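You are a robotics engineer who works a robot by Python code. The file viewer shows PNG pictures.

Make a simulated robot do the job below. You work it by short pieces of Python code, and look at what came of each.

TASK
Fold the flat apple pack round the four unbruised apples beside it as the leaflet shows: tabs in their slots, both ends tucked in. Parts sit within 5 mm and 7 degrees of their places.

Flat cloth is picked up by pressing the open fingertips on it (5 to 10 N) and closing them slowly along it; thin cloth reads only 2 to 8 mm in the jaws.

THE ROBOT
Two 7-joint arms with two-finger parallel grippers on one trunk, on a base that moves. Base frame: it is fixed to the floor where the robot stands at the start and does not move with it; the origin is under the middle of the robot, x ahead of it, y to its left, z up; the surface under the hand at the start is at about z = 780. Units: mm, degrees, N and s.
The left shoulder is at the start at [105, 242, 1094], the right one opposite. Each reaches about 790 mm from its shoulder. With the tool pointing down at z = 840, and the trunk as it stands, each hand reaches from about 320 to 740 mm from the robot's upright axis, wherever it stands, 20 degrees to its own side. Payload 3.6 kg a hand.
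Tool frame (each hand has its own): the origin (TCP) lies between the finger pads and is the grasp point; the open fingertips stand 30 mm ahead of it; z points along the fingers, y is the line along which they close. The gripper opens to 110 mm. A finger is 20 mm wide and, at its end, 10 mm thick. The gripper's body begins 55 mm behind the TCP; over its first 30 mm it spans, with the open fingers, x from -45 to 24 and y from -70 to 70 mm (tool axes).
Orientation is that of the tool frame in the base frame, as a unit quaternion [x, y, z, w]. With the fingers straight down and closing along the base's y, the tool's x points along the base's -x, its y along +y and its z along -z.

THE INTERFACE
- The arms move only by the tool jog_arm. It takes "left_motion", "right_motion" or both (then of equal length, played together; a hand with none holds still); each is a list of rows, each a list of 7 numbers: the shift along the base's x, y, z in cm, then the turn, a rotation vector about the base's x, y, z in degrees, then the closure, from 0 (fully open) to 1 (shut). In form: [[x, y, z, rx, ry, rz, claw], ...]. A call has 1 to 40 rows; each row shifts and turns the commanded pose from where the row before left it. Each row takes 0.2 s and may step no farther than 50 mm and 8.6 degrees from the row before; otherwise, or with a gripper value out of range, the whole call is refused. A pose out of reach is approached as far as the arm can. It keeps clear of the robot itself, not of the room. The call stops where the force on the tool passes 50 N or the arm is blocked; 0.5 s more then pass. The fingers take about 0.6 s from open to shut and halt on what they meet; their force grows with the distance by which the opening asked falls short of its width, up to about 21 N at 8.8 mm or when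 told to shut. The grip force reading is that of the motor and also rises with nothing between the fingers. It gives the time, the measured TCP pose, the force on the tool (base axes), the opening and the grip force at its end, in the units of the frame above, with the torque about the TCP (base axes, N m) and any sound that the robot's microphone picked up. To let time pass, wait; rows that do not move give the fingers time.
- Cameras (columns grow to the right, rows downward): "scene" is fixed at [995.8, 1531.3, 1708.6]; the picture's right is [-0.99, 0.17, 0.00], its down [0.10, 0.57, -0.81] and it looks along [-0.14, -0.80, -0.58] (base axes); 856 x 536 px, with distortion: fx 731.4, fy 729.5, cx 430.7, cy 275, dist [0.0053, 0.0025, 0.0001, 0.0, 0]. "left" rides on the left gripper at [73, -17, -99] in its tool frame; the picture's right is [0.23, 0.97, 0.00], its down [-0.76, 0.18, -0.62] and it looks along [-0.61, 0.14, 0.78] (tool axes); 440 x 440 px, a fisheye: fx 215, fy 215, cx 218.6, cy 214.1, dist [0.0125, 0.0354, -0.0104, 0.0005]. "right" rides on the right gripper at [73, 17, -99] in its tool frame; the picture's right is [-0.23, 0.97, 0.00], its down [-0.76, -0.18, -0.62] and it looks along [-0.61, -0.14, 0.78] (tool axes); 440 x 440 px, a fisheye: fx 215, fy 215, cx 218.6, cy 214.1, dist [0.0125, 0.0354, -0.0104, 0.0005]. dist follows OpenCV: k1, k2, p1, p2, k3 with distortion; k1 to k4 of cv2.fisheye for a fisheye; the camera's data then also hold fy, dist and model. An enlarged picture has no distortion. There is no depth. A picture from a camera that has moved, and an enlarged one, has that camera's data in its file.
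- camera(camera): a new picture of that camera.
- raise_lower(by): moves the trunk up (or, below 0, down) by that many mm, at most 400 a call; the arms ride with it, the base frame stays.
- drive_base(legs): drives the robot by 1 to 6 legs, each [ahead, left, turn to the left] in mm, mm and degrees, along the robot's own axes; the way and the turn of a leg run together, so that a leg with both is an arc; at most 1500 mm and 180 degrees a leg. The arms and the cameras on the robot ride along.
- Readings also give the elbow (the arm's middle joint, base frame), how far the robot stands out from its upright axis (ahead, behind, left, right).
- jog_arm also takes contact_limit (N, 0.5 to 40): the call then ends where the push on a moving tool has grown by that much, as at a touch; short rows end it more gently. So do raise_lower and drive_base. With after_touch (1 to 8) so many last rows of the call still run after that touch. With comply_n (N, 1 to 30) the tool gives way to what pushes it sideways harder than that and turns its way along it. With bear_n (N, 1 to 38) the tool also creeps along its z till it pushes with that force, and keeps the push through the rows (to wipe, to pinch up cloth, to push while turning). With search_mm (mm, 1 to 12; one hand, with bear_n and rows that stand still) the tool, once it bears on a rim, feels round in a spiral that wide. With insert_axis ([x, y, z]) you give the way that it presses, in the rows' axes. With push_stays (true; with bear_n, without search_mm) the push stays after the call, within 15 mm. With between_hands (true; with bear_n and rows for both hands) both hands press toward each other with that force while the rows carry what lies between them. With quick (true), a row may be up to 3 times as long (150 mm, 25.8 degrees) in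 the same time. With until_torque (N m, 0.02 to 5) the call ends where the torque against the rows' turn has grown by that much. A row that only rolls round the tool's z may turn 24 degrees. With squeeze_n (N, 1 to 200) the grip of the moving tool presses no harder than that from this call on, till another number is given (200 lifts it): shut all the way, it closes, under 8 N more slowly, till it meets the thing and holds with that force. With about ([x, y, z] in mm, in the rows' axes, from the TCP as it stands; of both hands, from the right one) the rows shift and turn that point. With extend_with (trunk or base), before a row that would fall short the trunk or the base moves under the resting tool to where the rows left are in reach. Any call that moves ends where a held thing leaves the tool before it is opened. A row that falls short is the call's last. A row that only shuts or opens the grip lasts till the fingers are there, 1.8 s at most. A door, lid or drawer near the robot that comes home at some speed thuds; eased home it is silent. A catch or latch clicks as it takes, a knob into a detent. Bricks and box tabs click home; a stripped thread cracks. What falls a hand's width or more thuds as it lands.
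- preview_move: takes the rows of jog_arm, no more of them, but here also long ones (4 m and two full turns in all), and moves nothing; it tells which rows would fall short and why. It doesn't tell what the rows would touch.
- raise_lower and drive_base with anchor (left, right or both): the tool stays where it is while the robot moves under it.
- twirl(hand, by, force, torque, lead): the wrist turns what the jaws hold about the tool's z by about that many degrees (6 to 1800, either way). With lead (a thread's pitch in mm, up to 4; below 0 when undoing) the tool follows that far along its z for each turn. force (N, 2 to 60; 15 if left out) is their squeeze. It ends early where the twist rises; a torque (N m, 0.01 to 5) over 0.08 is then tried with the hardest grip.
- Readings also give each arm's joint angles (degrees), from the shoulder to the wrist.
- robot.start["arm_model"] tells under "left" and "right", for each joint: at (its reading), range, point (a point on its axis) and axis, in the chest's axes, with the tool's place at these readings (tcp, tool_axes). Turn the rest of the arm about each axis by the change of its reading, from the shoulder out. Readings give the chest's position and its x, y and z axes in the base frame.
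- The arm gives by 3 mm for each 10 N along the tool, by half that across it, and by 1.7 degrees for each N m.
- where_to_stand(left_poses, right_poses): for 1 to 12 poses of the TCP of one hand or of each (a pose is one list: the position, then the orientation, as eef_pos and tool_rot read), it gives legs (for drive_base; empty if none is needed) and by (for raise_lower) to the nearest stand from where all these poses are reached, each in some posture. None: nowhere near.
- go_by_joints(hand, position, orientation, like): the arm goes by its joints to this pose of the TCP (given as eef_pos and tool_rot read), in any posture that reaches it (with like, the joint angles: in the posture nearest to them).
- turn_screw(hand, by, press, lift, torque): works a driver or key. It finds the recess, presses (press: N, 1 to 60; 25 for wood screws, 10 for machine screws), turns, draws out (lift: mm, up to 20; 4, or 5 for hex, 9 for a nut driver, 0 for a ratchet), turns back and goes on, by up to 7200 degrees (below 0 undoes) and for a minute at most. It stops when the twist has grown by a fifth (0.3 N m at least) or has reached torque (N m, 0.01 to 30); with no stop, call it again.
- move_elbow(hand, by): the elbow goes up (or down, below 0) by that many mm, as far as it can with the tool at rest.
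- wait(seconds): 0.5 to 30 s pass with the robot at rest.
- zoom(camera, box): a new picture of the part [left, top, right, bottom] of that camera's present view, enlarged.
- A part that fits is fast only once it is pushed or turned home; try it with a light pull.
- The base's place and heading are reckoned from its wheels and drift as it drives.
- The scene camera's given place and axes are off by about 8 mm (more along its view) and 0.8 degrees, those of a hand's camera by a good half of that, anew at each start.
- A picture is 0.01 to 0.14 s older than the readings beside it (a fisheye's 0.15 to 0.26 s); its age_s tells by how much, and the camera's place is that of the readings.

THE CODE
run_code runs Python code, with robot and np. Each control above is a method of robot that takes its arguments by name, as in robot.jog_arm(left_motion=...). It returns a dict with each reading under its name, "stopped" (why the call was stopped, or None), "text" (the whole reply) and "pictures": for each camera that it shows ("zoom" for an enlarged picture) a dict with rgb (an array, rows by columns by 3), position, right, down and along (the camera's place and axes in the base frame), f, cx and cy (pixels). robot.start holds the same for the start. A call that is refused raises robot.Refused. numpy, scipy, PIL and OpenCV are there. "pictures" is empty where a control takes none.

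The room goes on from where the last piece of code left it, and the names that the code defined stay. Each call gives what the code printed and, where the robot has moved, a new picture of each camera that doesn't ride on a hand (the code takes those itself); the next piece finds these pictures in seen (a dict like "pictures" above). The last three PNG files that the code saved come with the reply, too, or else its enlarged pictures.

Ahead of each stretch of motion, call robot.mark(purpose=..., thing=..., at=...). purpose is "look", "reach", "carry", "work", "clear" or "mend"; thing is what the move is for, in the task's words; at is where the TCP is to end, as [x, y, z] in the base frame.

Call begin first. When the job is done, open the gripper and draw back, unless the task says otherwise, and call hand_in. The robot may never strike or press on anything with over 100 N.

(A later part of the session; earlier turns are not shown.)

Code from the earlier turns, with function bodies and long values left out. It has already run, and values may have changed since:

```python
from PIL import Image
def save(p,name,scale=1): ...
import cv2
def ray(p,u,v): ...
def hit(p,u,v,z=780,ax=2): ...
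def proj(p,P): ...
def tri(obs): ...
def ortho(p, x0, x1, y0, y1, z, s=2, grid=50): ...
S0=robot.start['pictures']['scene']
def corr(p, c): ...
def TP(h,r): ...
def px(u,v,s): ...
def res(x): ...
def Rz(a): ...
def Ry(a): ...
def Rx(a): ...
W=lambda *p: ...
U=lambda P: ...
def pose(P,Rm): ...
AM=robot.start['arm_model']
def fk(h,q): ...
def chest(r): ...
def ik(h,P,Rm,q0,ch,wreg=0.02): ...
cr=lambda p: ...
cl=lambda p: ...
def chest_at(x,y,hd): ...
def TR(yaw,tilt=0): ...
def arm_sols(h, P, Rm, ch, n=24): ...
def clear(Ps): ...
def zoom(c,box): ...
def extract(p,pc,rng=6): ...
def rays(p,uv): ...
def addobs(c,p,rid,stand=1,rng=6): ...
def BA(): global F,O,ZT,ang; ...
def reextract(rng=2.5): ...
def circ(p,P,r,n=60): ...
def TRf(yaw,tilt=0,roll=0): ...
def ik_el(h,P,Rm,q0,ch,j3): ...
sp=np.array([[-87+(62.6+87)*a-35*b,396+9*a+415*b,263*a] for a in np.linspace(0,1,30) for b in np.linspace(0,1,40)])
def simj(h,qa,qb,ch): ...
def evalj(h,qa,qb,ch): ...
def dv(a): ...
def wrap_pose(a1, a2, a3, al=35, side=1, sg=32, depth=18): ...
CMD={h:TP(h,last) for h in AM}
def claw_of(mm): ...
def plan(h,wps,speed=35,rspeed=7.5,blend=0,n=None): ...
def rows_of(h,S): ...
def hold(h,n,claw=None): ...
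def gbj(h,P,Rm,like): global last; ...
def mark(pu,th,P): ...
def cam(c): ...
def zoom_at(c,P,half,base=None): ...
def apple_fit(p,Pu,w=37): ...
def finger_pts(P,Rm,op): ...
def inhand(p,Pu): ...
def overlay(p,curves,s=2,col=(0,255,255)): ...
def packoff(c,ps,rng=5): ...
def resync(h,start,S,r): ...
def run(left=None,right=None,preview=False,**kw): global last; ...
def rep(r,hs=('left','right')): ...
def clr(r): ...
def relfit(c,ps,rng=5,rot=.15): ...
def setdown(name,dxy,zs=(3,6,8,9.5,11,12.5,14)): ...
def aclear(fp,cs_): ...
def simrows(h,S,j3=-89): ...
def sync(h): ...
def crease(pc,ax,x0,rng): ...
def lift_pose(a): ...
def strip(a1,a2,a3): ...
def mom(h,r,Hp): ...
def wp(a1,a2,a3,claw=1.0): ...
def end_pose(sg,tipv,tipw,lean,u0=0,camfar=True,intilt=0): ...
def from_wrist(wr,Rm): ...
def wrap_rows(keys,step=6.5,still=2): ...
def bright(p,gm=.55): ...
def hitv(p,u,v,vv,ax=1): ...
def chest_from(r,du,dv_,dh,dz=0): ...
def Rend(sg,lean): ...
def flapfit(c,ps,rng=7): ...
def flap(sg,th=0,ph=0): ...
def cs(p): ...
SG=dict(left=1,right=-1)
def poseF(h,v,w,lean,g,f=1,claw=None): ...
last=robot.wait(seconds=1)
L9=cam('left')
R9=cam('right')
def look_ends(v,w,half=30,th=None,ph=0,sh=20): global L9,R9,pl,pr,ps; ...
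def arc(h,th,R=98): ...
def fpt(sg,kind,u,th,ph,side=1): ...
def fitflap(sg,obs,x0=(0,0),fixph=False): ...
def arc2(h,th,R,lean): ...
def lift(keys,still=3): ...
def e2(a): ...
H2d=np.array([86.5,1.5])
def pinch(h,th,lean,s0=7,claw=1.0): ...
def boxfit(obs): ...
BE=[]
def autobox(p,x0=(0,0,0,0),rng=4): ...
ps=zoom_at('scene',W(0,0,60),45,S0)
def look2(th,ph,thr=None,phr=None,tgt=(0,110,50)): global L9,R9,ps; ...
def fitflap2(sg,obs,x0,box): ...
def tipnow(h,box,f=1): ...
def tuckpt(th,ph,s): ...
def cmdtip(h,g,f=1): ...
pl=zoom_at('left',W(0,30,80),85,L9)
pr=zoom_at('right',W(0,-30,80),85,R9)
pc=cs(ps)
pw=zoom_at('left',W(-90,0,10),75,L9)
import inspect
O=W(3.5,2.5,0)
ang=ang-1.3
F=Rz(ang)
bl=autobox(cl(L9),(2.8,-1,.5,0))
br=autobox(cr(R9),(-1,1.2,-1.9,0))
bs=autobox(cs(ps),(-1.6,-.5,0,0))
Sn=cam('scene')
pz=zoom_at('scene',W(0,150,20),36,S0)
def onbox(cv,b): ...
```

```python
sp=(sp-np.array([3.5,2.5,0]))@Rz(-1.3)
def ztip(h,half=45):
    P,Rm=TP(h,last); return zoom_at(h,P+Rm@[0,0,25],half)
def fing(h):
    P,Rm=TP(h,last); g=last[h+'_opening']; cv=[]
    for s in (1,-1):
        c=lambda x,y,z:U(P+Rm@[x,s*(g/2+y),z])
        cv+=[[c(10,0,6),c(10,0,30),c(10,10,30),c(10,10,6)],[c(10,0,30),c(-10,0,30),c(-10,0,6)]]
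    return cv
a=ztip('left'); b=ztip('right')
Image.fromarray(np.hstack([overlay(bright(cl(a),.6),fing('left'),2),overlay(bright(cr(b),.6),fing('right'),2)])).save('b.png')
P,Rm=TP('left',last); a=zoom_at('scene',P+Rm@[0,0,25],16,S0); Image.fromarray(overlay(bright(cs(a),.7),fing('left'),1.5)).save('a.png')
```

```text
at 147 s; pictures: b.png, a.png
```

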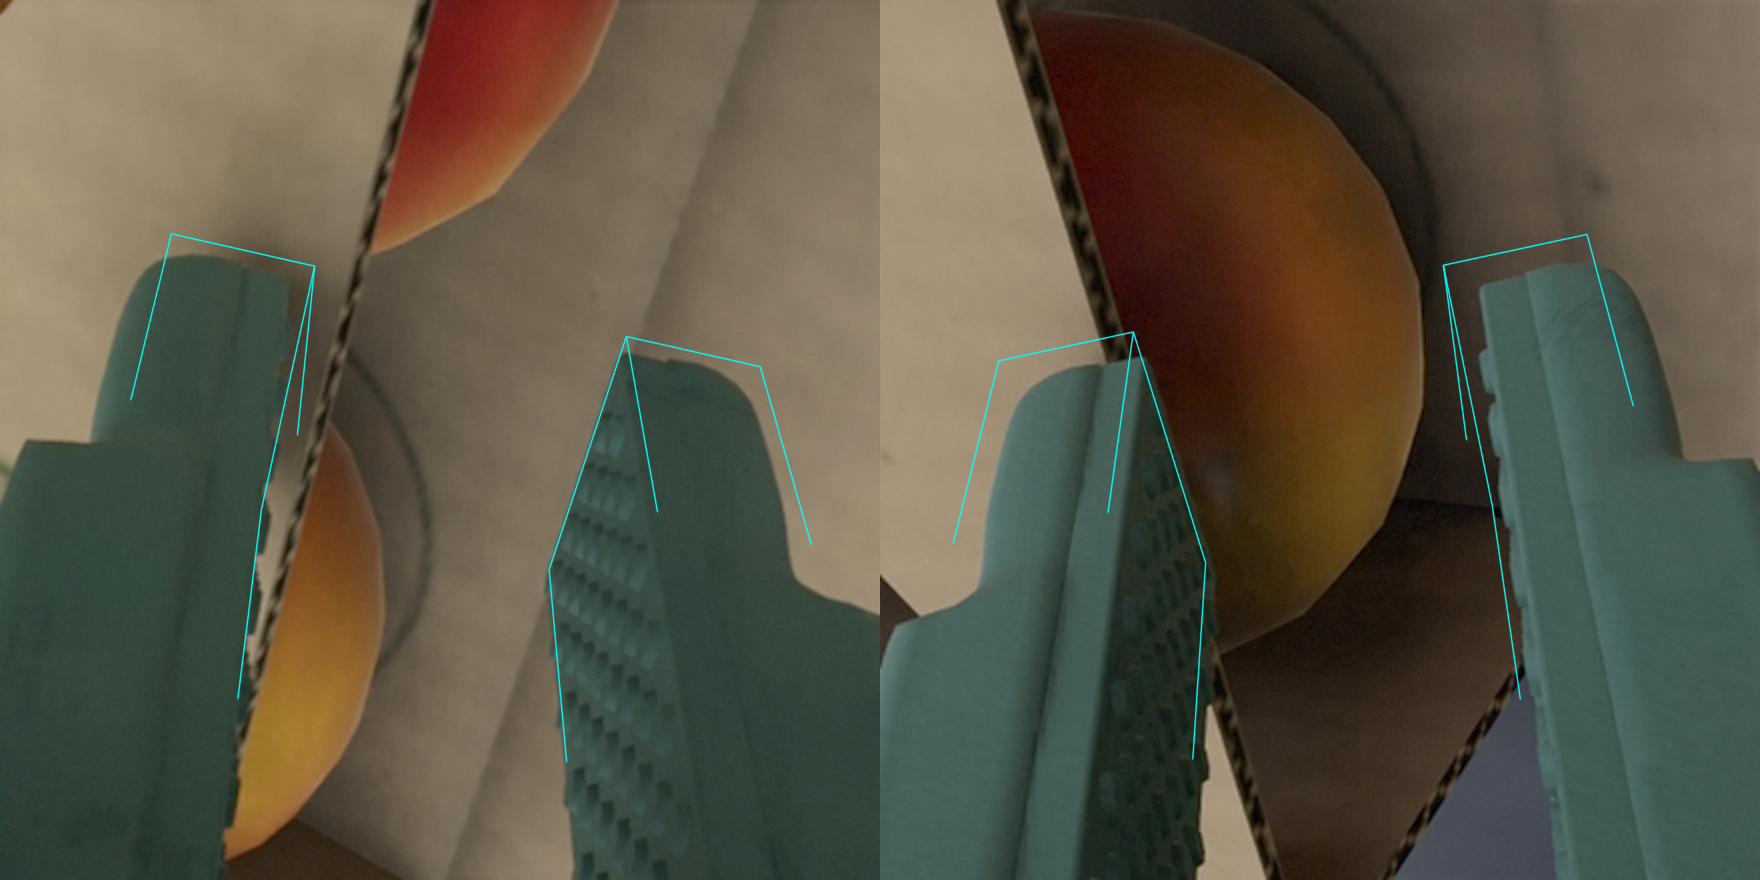

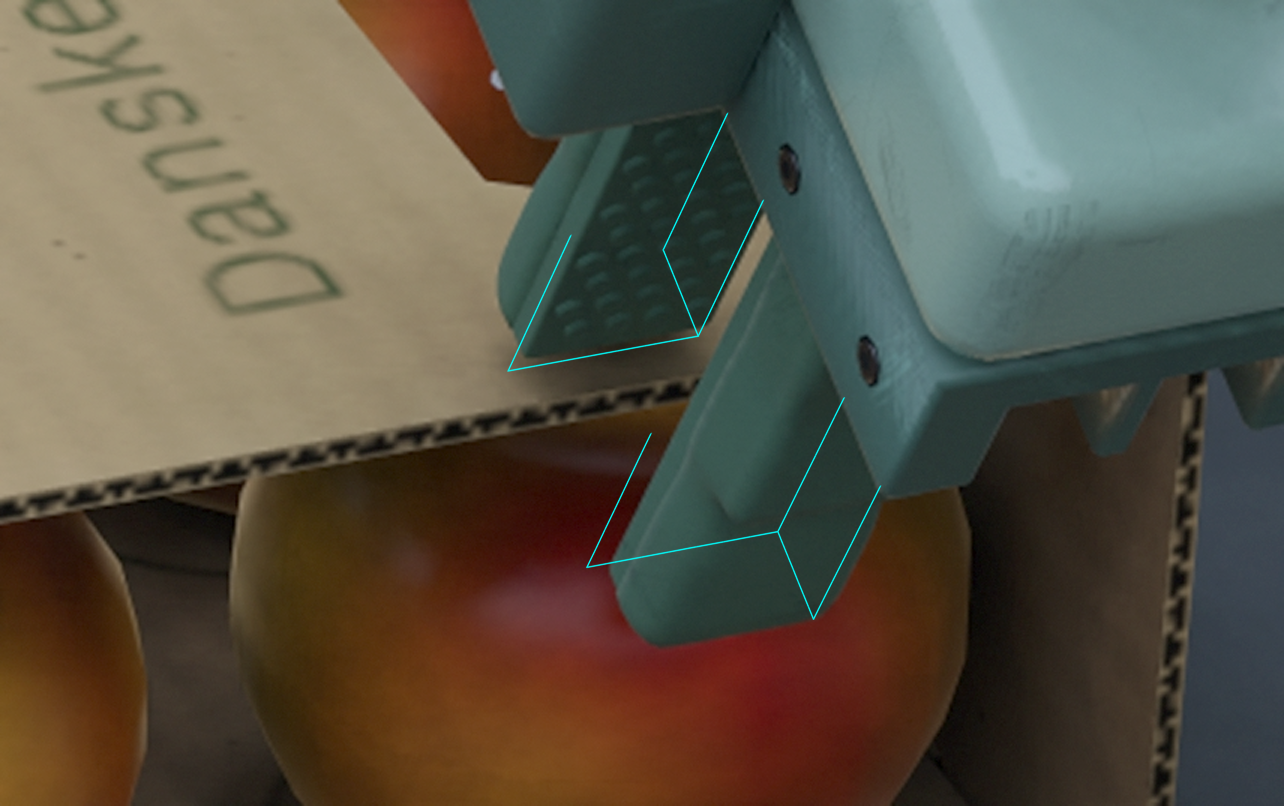

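```python
ADJ={'left':np.array([0,-1.3,0.]),'right':np.array([0,1.3,0.])}
UU={'left':-5,'right':-5}
def poseE(h,e,vw,lean,off=0,claw=1.0):
    """shut hand h at end e (+1 left,-1 right); point of the tip face 'off' mm outward of the seam lies at vw"""
    Rm=Rend(SG[h],lean*e*SG[h]); out=np.array([0,e*np.cos(np.radians(lean)),-np.sin(np.radians(lean))])
    return W(np.array([UU[h],e*vw[0],vw[1]])+ADJ[h]-off*out)-30*Rm[:,2],Rm,claw
def endpt(th,rho,L):
    gap=max(0,(77.5-rho)*np.tan(np.radians(90-L-th))); return H2d+rho*e2(th)+(1.5+gap)*e2(th-90)
def poseB(h,th,rho,L): return poseE(h,SG[h],endpt(th,rho,L),L,-10)
def seam(h,e,box=None,off=0,cmd=False):
    P,Rm=CMD[h] if cmd else TP(h,last); y=np.sign((F.T@Rm[:,1])[1]*e); X=U(P+Rm@[0,y*off,30])
    X=X-ADJ[h] if box is None else Rz(-box[3])@(X-box[:3]); return np.array([e*X[1],X[2]])
print(seam('left',1),seam('right',-1))
for a in [(14.5,72,34),(25,68,40),(40,63,48),(55,59,55),(72,56,60)]: print(a,endpt(*a))
for LA,LB in [(-8,60),(-8,68),(0,68),(-15,60)]:
    SR=[poseE('right',-1,(175,65),32),poseE('right',-1,(170,13),34,-10),poseB('right',40,63,48),poseB('right',72,56,LB),poseB('right',62,56,LB),poseB('right',80,56,LB)]
    SL=[poseE('left',1,(80,112),24),poseE('left',-1,(0,115),-18),poseE('left',-1,(80,110),-10),poseE('left',-1,(103,103),LA),poseE('left',-1,(103,76),LA),poseE('left',-1,(103,76),LA)]
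    print(LA,LB); run(SL,SR,preview=True)
```

```text
[97.54 82.45] [104.18  80.96]
(14.5, 72, 34) [157.8   13.36]
(25, 68, 40) [150.64  24.86]
(40, 63, 48) [136.05  40.46]
(55, 59, 55) [121.57  48.97]
(72, 56, 60) [105.23  54.3 ]
-8 60
6 rows: every row is in reach
-8 68
6 rows: every row is in reach
0 68
6 rows: every row is in reach
-15 60
6 rows: every row is in reach
at 147 s; pictures: scene
```

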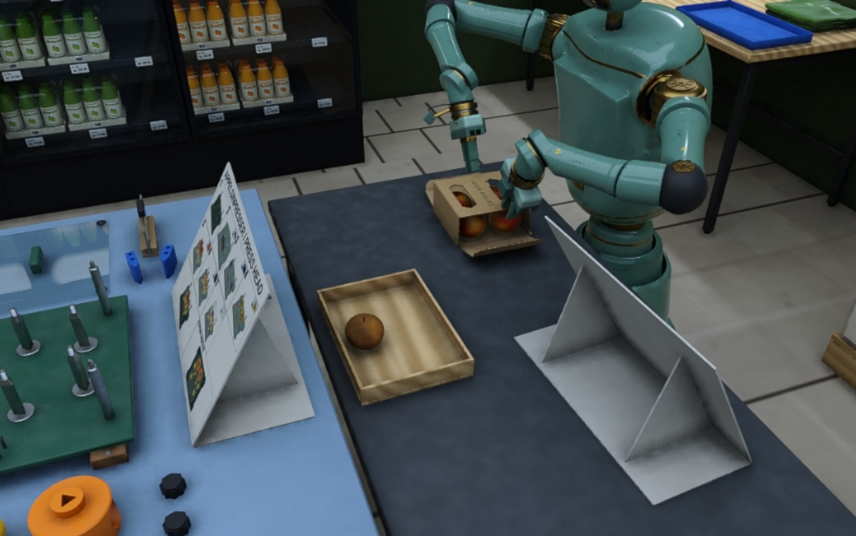

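```python
def cloud(P,Rm,g=0):
    pts=[]
    def box(x0,x1,y0,y1,z0,z1,st=4):
        X,Y,Z=np.meshgrid(*[np.linspace(a,b,max(2,int((b-a)/st)+1)) for a,b in((x0,x1),(y0,y1),(z0,z1))],indexing='ij')
        m=(X==x0)|(X==x1)|(Y==y0)|(Y==y1)|(Z==z0)|(Z==z1); pts.append(np.stack([X[m],Y[m],Z[m]],1))
    box(-10,10,-10-g/2,10+g/2,6,30,2); box(-10,10,-14.5-g/2,14.5+g/2,-55,6,3); n=sum(len(p) for p in pts)
    box(-45,24,-58,58,-85,-55); box(-60,45,-58,58,-140,-85,6); box(-48,48,-48,48,-260,-140,8); box(50,100,-42,42,-130,-80,6)
    A=np.concatenate(pts)@Rm.T+P; return A[:n],A[n:]
from scipy.spatial import cKDTree
def gap2(a,b):
    fa,ba=cloud(a[0],a[1]); fb,bb=cloud(b[0],b[1]); d=lambda x,y:cKDTree(x).query(y)[0].min()
    return round(d(fa,fb),1),round(min(d(ba,bb),d(fa,bb),d(ba,fb)),1)
for LA,LB in [(-8,60),(-8,66),(-5,66),(0,68),(-15,60),(15,50)]:
    print(LA,LB,[gap2(poseE('left',-1,(103,w),LA),poseB('right',th,56,LB)) for w,th in((103,72),(76,62),(76,82))])
for LA,LB in [(15,50),(0,55)]:
    run([poseE('left',-1,(0,115),-18),poseE('left',-1,(103,103),LA),poseE('left',-1,(103,76),LA)],[poseB('right',40,63,48),poseB('right',72,56,LB),poseB('right',80,56,LB)],preview=True)
# left end
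for u in(-5,-20):
  UU={'left':u,'right':u}
  for LB in (58,64):
    SL=[poseE('left',1,(175,65),32),poseE('left',1,(190,40),34,-10),poseE('left',1,(170,13),34,-10),poseB('left',25,68,38),poseB('left',40,63,45),poseB('left',55,59,52),poseB('left',72,56,LB),poseB('left',62,56,LB),poseB('left',80,56,LB)]
    print(u,LB,simrows('left',SL))
SR=[poseE('right',-1,(80,112),24)]*3+[poseE('right',1,(0,115),-18)]*2+[poseE('right',1,(80,110),-10),poseE('right',1,(103,103),-8),poseE('right',1,(103,76),-8),poseE('right',1,(103,76),-8)]
run(SL,SR,preview=True); UU={'left':-5,'right':-5}
```

```text
-8 60 [(np.float64(33.8), np.float64(39.2)), (np.float64(20.5), np.float64(35.7)), (np.float64(3.5), np.float64(20.9))]
-8 66 [(np.float64(37.1), np.float64(46.9)), (np.float64(22.9), np.float64(44.8)), (np.float64(6.4), np.float64(31.4))]
-5 66 [(np.float64(36.6), np.float64(45.6)), (np.float64(22.6), np.float64(40.5)), (np.float64(5.9), np.float64(27.1))]
0 68 [(np.float64(36.8), np.float64(46.0)), (np.float64(22.9), np.float64(36.2)), (np.float64(6.1), np.float64(23.3))]
-15 60 [(np.float64(34.9), np.float64(42.3)), (np.float64(21.4), np.float64(45.7)), (np.float64(4.7), np.float64(30.9))]
15 50 [(np.float64(24.4), np.float64(0.4)), (np.float64(15.0), np.float64(0.6)), (np.float64(0.3), np.float64(0.4))]
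3 rows: every row is in reach
3 rows: every row is in reach
-5 58 ([115, 83, 90, 95, 91, 87, 86, 79, 92], array([ 80.,  64., -89., 107., 149., -54.,  23.]))
-5 64 ([115, 83, 90, 95, 91, 87, 74, 67, 80], array([ 78.,  64., -89., 104., 159., -55.,  13.]))
-20 58 ([121, 89, 97, 102, 98, 93, 92, 85, 97], array([ 80.,  66., -89., 111., 148., -53.,  23.]))
-20 64 ([121, 89, 97, 102, 98, 93, 79, 73, 85], array([ 77.,  66., -89., 108., 158., -53.,  13.]))
9 rows: every row is in reach
at 147 s; pictures: scene
```

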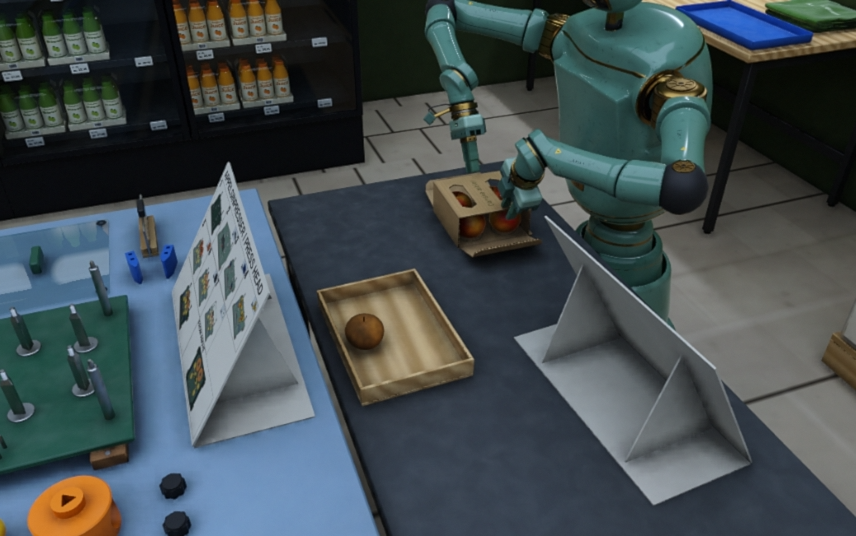

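```python
UU={'left':-25,'right':-15}
SR=plan('right',[poseE('right',-1,(175,66),31),poseE('right',-1,(193,48),34,-10),poseE('right',-1,(183,28),34,-10),poseE('right',-1,(169,13.5),34,-10)],speed=[28,20,14,9],blend=.5)
w1=poseE('left',1,(88,104),26,claw=.85); UU['left']=-38; w2=poseE('left',-1,(10,116),-17)
SL=plan('left',[w1,w2],speed=[12,20],blend=.6,n=len(SR))
# clearance of the right fingers from the flap
fl=np.array([W(u,-a[0],a[1]) for u in range(-40,10,3) for a in [tuckpt(14.5,45,s) for s in np.linspace(0,23.9,12)]])
print([round(cKDTree(cloud(s[0],s[1],110*(1-s[2]))[0]).query(fl)[0].min(),1) for s in SR])
t=run(SL,SR,preview=True)
if 'every row' in t:
    mark('reach','right end of the apple pack',SR[-1][0]); run(SL+[SL[-1]]*2,SR+[SR[-1]]*2)
    L9=cam('left'); R9=cam('right'); bl=autobox(cl(L9),bl); br=autobox(cr(R9),br)
    Image.fromarray(np.hstack([overlay(bright(cl(L9),.7),onbox(flap(-1,14.5,45),bl),2),overlay(bright(cr(R9),.7),onbox(flap(-1,14.5,45),br),2)])).save('b.png')
    print(seam('right',-1,None,-10),seam('right',-1,br,-10))
```

```text
[np.float64(52.4), np.float64(33.7), np.float64(21.5), np.float64(18.9), np.float64(16.2), np.float64(13.1), np.float64(11.9), np.float64(10.5), np.float64(5.6), np.float64(4.6)]
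10 rows: every row is in reach
t 149.5 stopped None chest [261.8, -36.5, 1098.4] []
  left uvw [-37.16  -2.43 145.64] err [0.84 0.1  0.95] [-0.22 -0.48  0.09] F [ 0.75 -0.41 -0.2 ] M [-1.  4.  0.] open 0.1 17.1 
    q [110.  33. -94. 122. 119. -82. 108.] el [-94. 336. 343.]
  right uvw [ -15.46 -194.1    34.04] err [-0.46 -1.34  1.26] [0.56 0.28 0.15] F [ 0.3  -0.75 -0.3 ] M [2. 4. 1.] open 0.0 16.3 
    q [ 103.   57. -115.  122.  104.  -44. -108.] el [-127. -544.  300.]
box [ 2.54 -0.79 -2.46 -0.01] 49 48
box [-1.21 -1.12 -0.66 -0.09] 41 35
[170.15  15.01] [167.75  15.66]
at 150 s; pictures: scene, b.png
```

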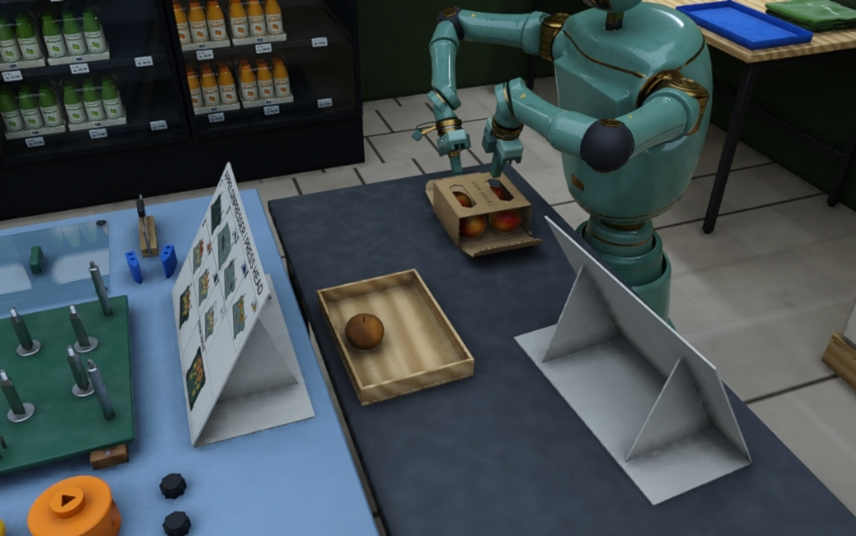

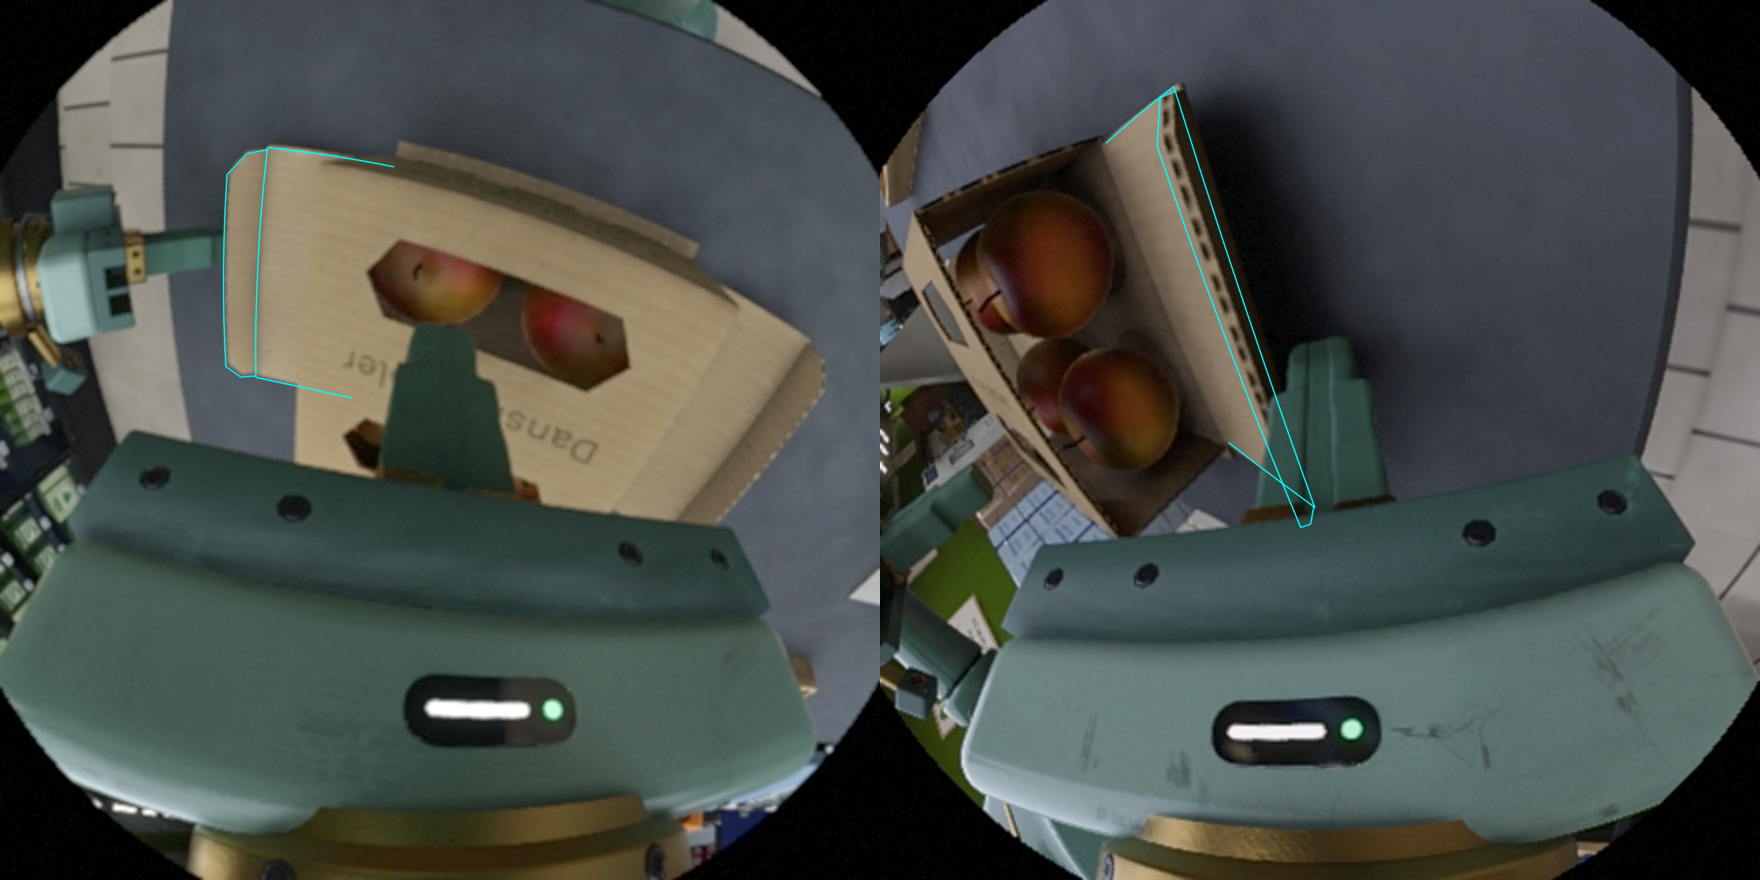

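```python
ADJ['right']=np.array([0,0.5,0.])
SR=plan('right',[poseE('right',-1,(162,12.3),34,-10),poseE('right',-1,(156,13),35,-10),poseB('right',26,66,40),poseB('right',40,61,48),poseB('right',55,56.5,57),poseB('right',64,54.5,62),poseB('right',72,53,65)],speed=[5,4,6,8,8,7,5],blend=.5)
UU['left']=-45
SL=plan('left',[poseE('left',-1,(80,113),-10),poseE('left',-1,(103,104),-8)],speed=[8,5],blend=.8,n=len(SR))
print([gap2(a,b) for a,b in list(zip(SL,SR))[::3]])
t=run(SL,SR,preview=True)
if 'every row' in t:
    mark('work','right end of the apple pack',SR[-1][0]); run(SL+[SL[-1]]*2,SR+[SR[-1]]*2)
def lookE(e,th,ph,vw=(100,85),half=60):
    global L9,R9,bl,br,ps,pl,pr
    L9=cam('left'); R9=cam('right'); bl=autobox(cl(L9),bl); br=autobox(cr(R9),br)
    Image.fromarray(np.hstack([overlay(bright(cl(L9),.7),onbox(flap(e,th,ph),bl),2),overlay(bright(cr(R9),.7),onbox(flap(e,th,ph),br),2)])).save('b.png')
    hA='left' if e<0 else 'right'; hB='right' if e<0 else 'left'; X=W(UU[hA],e*vw[0],vw[1])
    pl=zoom_at('left',X,half,L9); pr=zoom_at('right',X,half,R9)
    Image.fromarray(np.hstack([overlay(bright(cl(pl),.7),[],2),overlay(bright(cr(pr),.7),[],2)])).save('c.png')
    ps=zoom_at('scene',W(0,e*90,70),30,S0); Image.fromarray(overlay(bright(cs(ps),.8),onbox(flap(e,th,ph),bs),1.7)).save('a.png')
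    B={'left':bl,'right':br}
    print('A seam cmd',seam(hA,e,cmd=True),'meas',seam(hA,e),'cam',seam(hA,e,B[hA]),'| B edge cmd',seam(hB,e,None,-10,True),'meas',seam(hB,e,None,-10),'cam',seam(hB,e,B[hB],-10))
    for h in('left','right'):
        if h+'_mean force' in last: print(h,'mean F',F.T@last[h+'_mean force'])
lookE(-1,70,44)
```

```text
[(np.float64(170.8), np.float64(147.4)), (np.float64(132.8), np.float64(109.8)), (np.float64(87.1), np.float64(80.2)), (np.float64(51.7), np.float64(57.9))]
12 rows: every row is in reach
t 152.6 stopped None chest [260.7, -36.5, 1099.8] []
  left uvw [ -44.86 -102.55  133.24] err [ 0.14 -2.43 -0.47] [ 0.05 -0.23  0.07] F [-0.48  0.17  0.1 ] M [-4.  3.  0.] open 0.1 16.9 
    q [113.   9. -98. 108. 121. -86. 120.] el [-55. 211. 364.]
  right uvw [ -13.72 -136.66   55.44] err [ 1.28 -1.44  0.38] [ 0.06  0.49 -0.02] F [ 0.17 -0.93 -1.6 ] M [ 1. -0.  0.] open 0.0 16.4 
    q [  75.   58.  -91.  117.  135.  -29. -154.] el [-149. -546.  219.]
box [ 4.18 -1.76 -1.34 -0.79] 31 30
box [ 0.04  0.   -0.61  0.  ] 1 1
A seam cmd [103. 104.] meas [105.4  103.53] cam [105.61 104.87] | B edge cmd [104.3   51.44] meas [105.74  51.85] cam [105.24  52.47]
left mean F [ 0.54 -0.23 -0.22]
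right mean F [ 0.31 -1.49 -1.12]
at 153 s; pictures: scene, b.png, c.png, a.png
```

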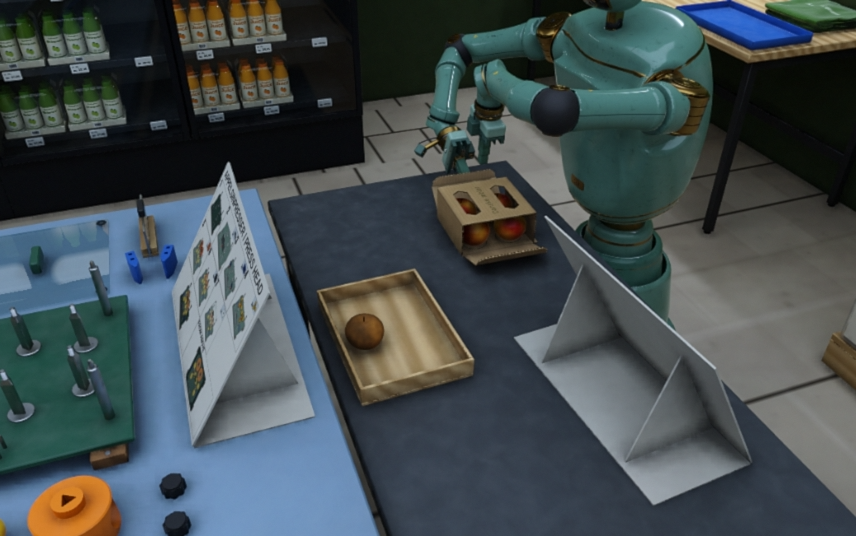

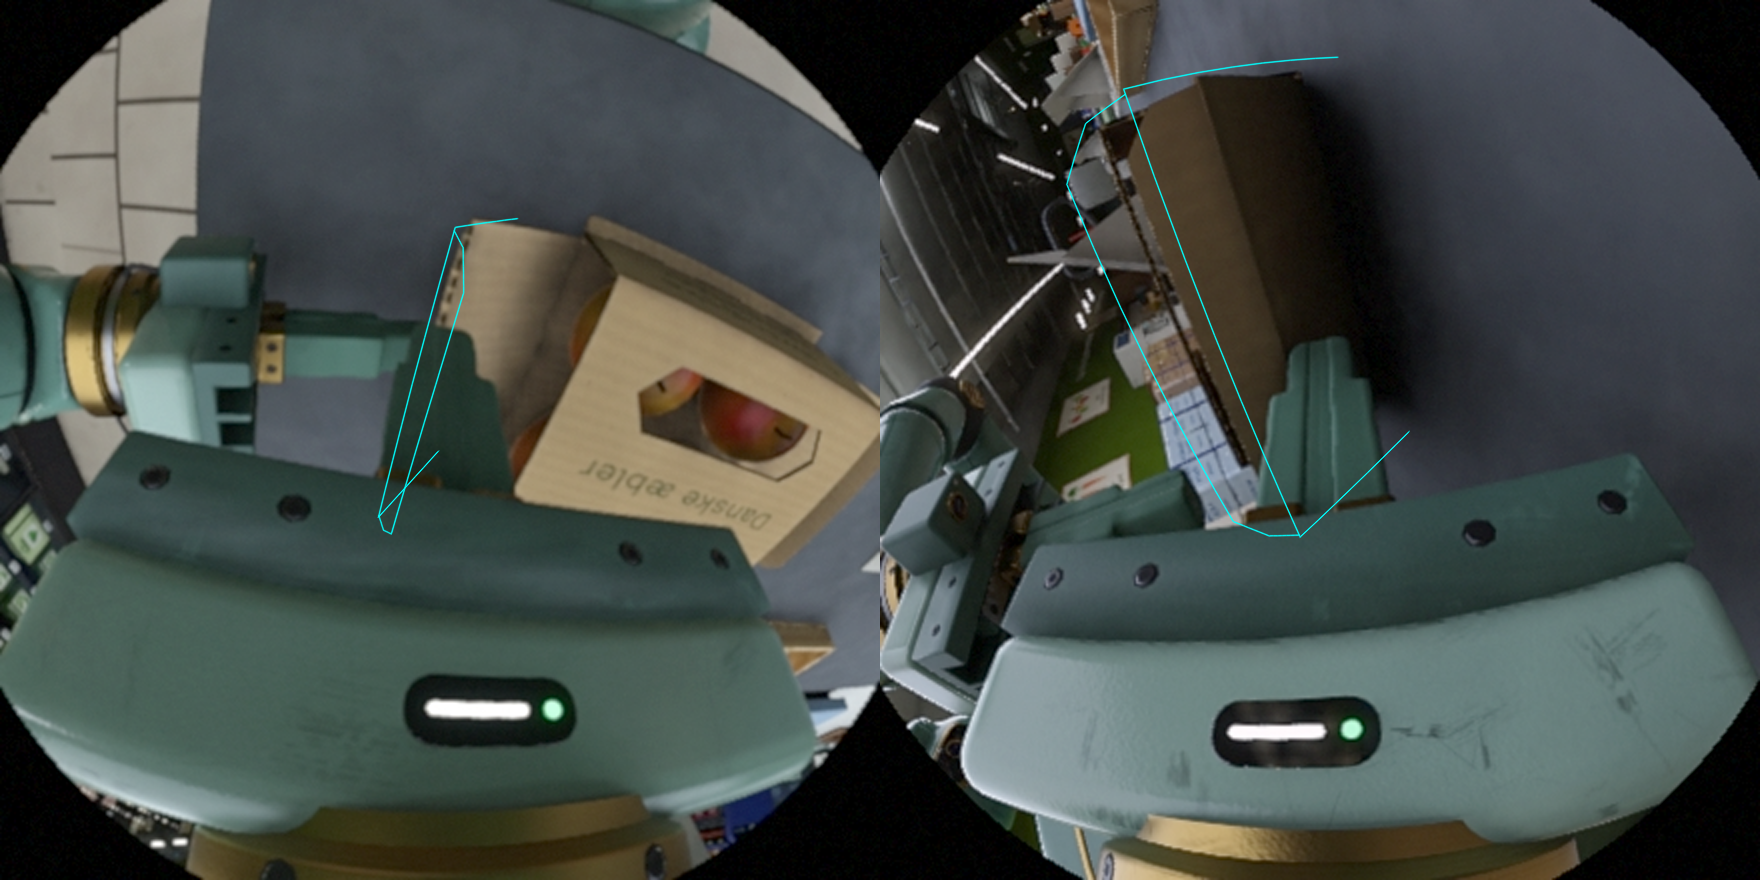

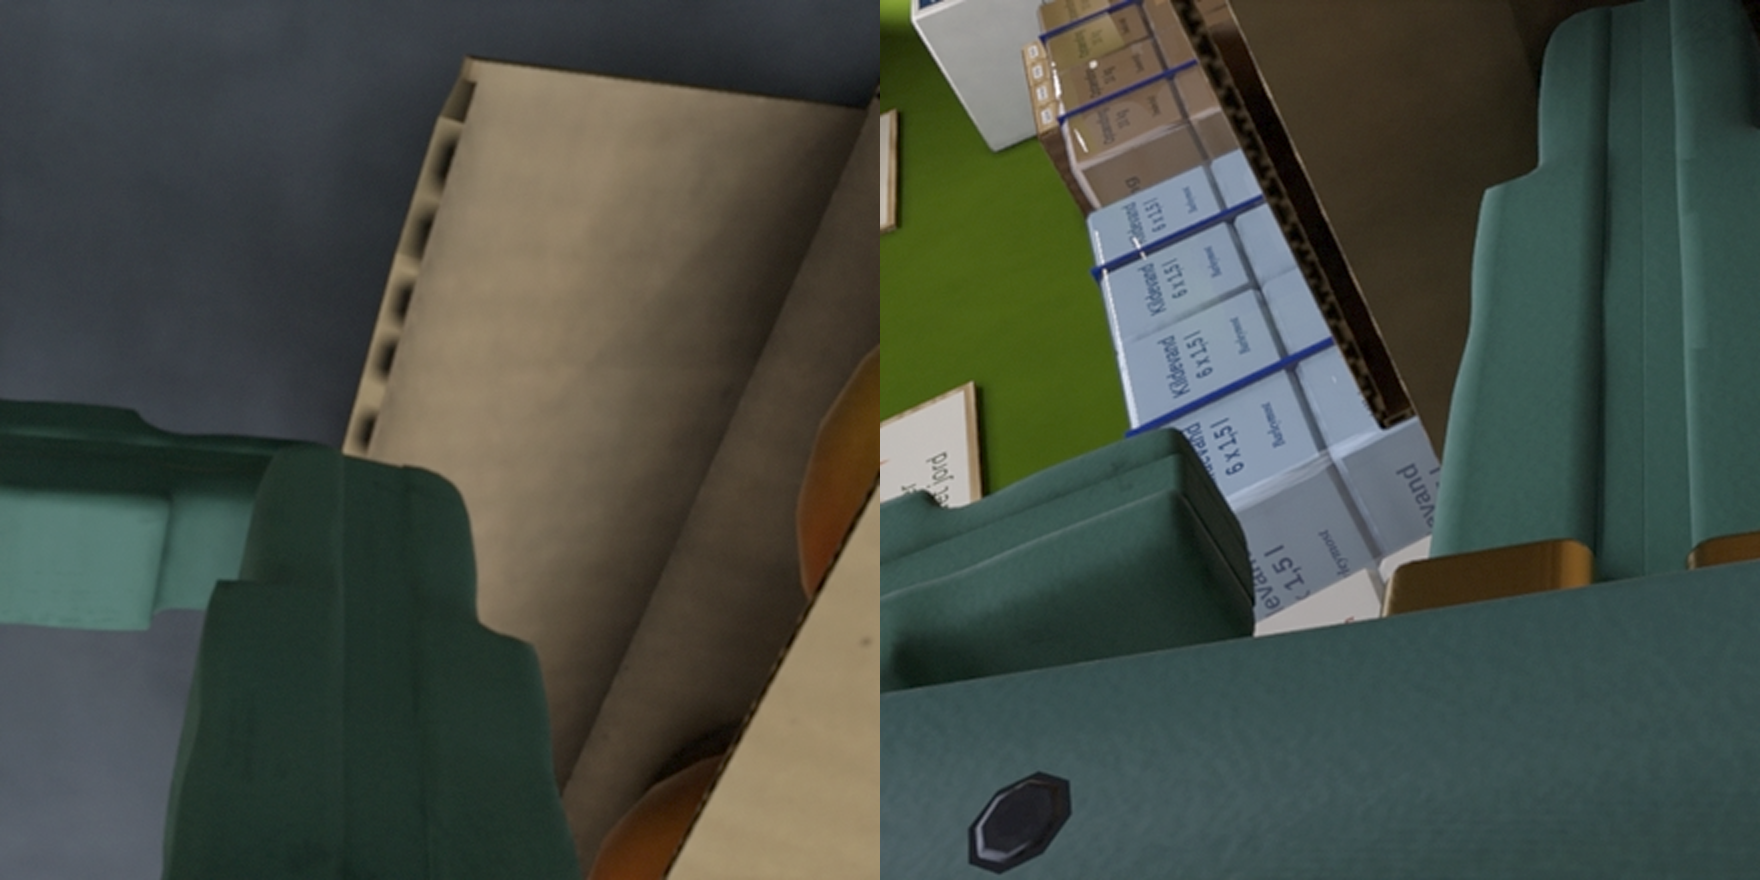

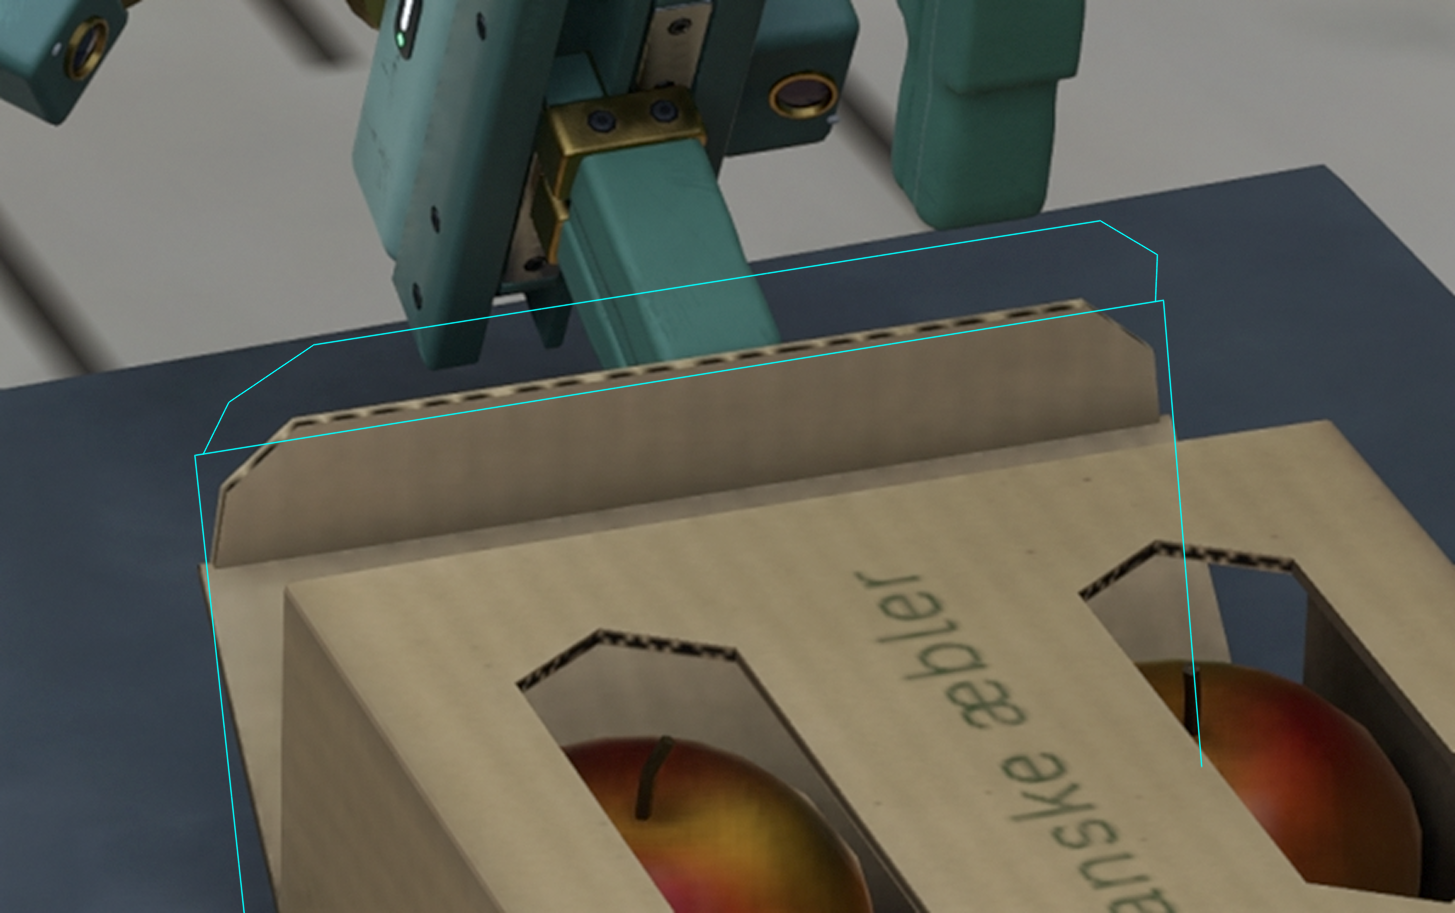

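```python
ps=zoom_at('scene',W(0,30,50),56,S0)
best=[]
for dv in (24,28,32,36):
    x=autobox(cs(ps),(0,dv,0,0)); y=autobox(cl(L9),(2,dv,-1,0))
Image.fromarray(overlay(bright(cs(ps),.8),[],1.9)).save('a.png')
```

```text
box [-1.43 19.03 -3.68 -0.66] 77 75
box [ 4.41 24.6  -0.84 -0.84] 34 33
box [-0.16 29.61 -1.83 -0.69] 96 95
box [ 4.44 32.76 -0.51 -0.96] 48 48
box [-0.12 29.71 -1.77 -0.7 ] 96 95
box [ 4.32 32.6  -0.04 -1.01] 51 49
box [-0.11 29.73 -1.77 -0.7 ] 97 96
box [ 3.29 31.62  2.9  -0.93] 66 56
at 153 s; pictures: a.png
```

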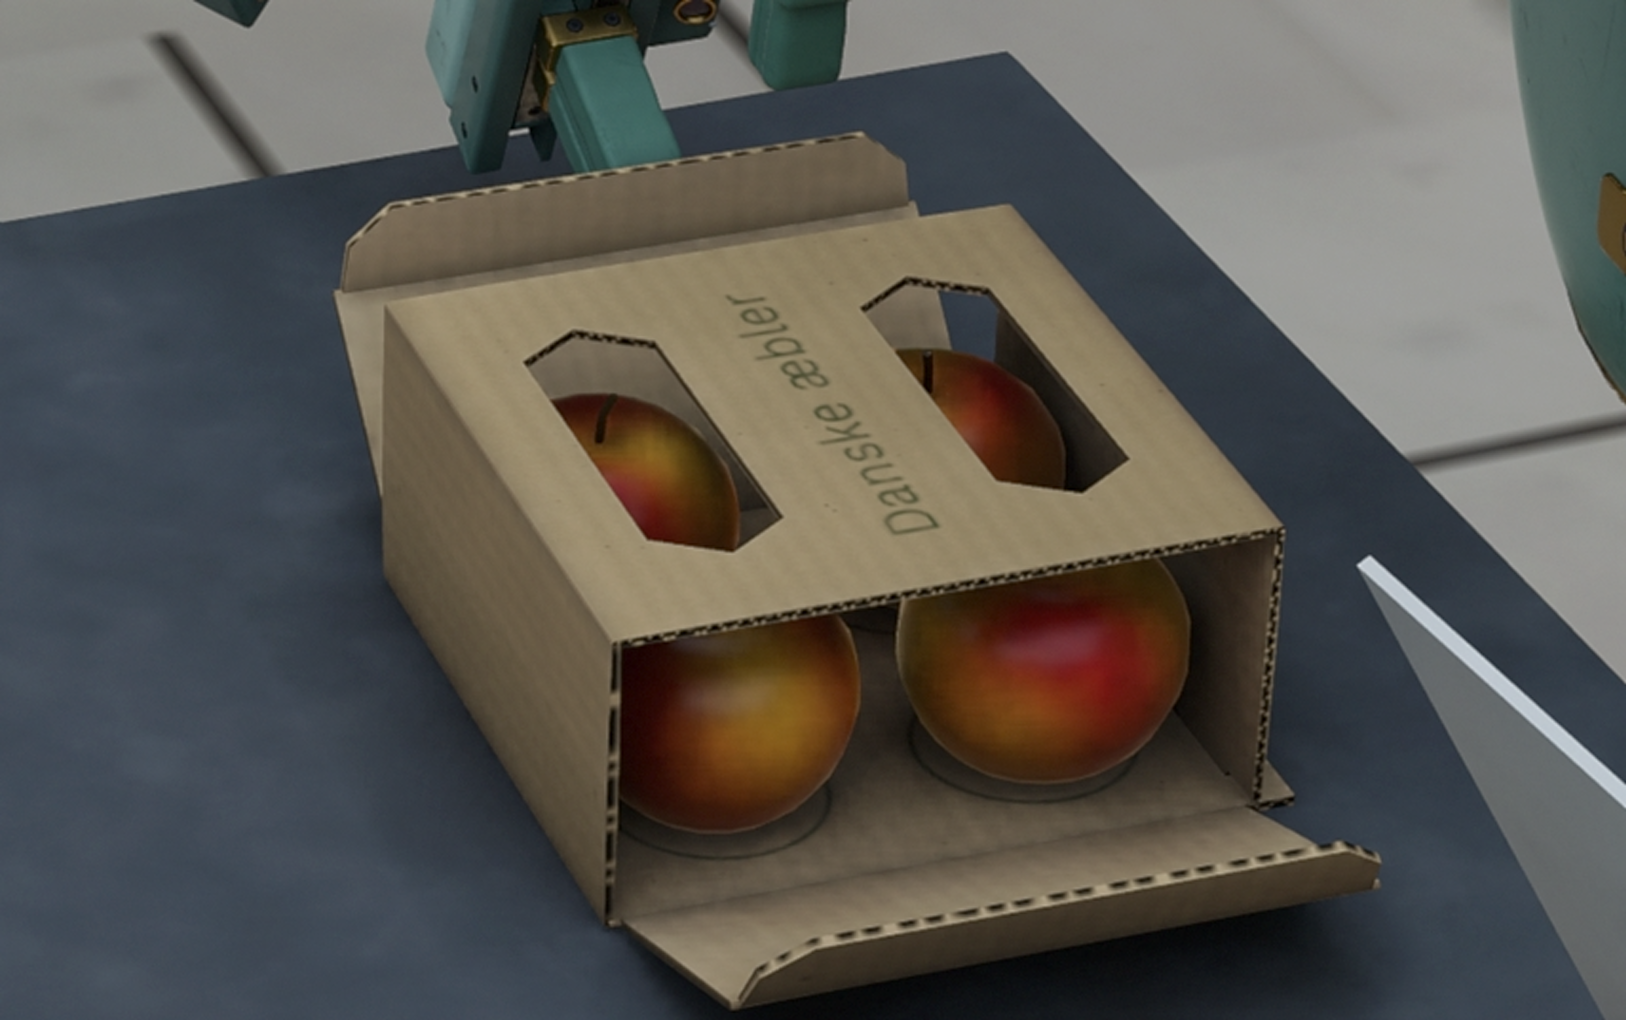

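```python
def reframe(du,dv,dy):
    global O,ang,F,sp
    O=W(du,dv,0); ang+=dy; F=Rz(ang); sp=(sp-np.array([du,dv,0]))@Rz(dy)
reframe(1.5,32.8,-.9)
bl=autobox(cl(L9),(2.9,0,-.5,0)); bs=autobox(cs(ps),(-1.5,-3,-1.8,0.2))
p=cs(ps)
x=fitflap2(-1,[(p,'knuckle',83.4,px(335,293,1.9)),(p,'knuckle',-83.4,px(915,203,1.9)),(p,'tip',67,px(392,209,1.9)),(p,'tip',-67,px(862,138,1.9))],(45,45),bs)
pq=zoom_at('right',W(-15,-141,55),50,R9)
br=np.array([-1.1,.3,-.6,0])
Image.fromarray(np.hstack([overlay(bright(cl(L9),.7),onbox(flap(-1,x[0],x[1]),bl),2),overlay(bright(cr(R9),.55),onbox(flap(-1,x[0],x[1]),br),2)])).save('b.png')
Image.fromarray(np.hstack([overlay(bright(cl(pl),.7),onbox(flap(-1,x[0],x[1]),bl),2),overlay(bright(cr(pq),.5),onbox(flap(-1,x[0],x[1]),br),2)])).save('c.png')
E=seam('right',-1,None,-10); print(E,np.linalg.norm(E-H2d),np.degrees(np.arctan2(*(E-H2d)[::-1])),seam('left',-1))
for n in ('O0','O_0','Ostart'):
    if n in globals(): print(n,globals()[n])
print(O,ang)
```

```text
box [ 1.86 -1.11  2.73 -0.04] 66 60
box [-1.44 -2.77 -1.56  0.18] 96 95
th,ph [43.5 45.3  0.   0.1 -0.1] cost 1.3 sd [1.1 1.8]
[138.76  51.85] 72.57442957521666 43.93469764317366 [138.91 103.53]
[609.63 117.49 779.46] 7.323102470553128
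at 153 s; pictures: b.png, c.png
```

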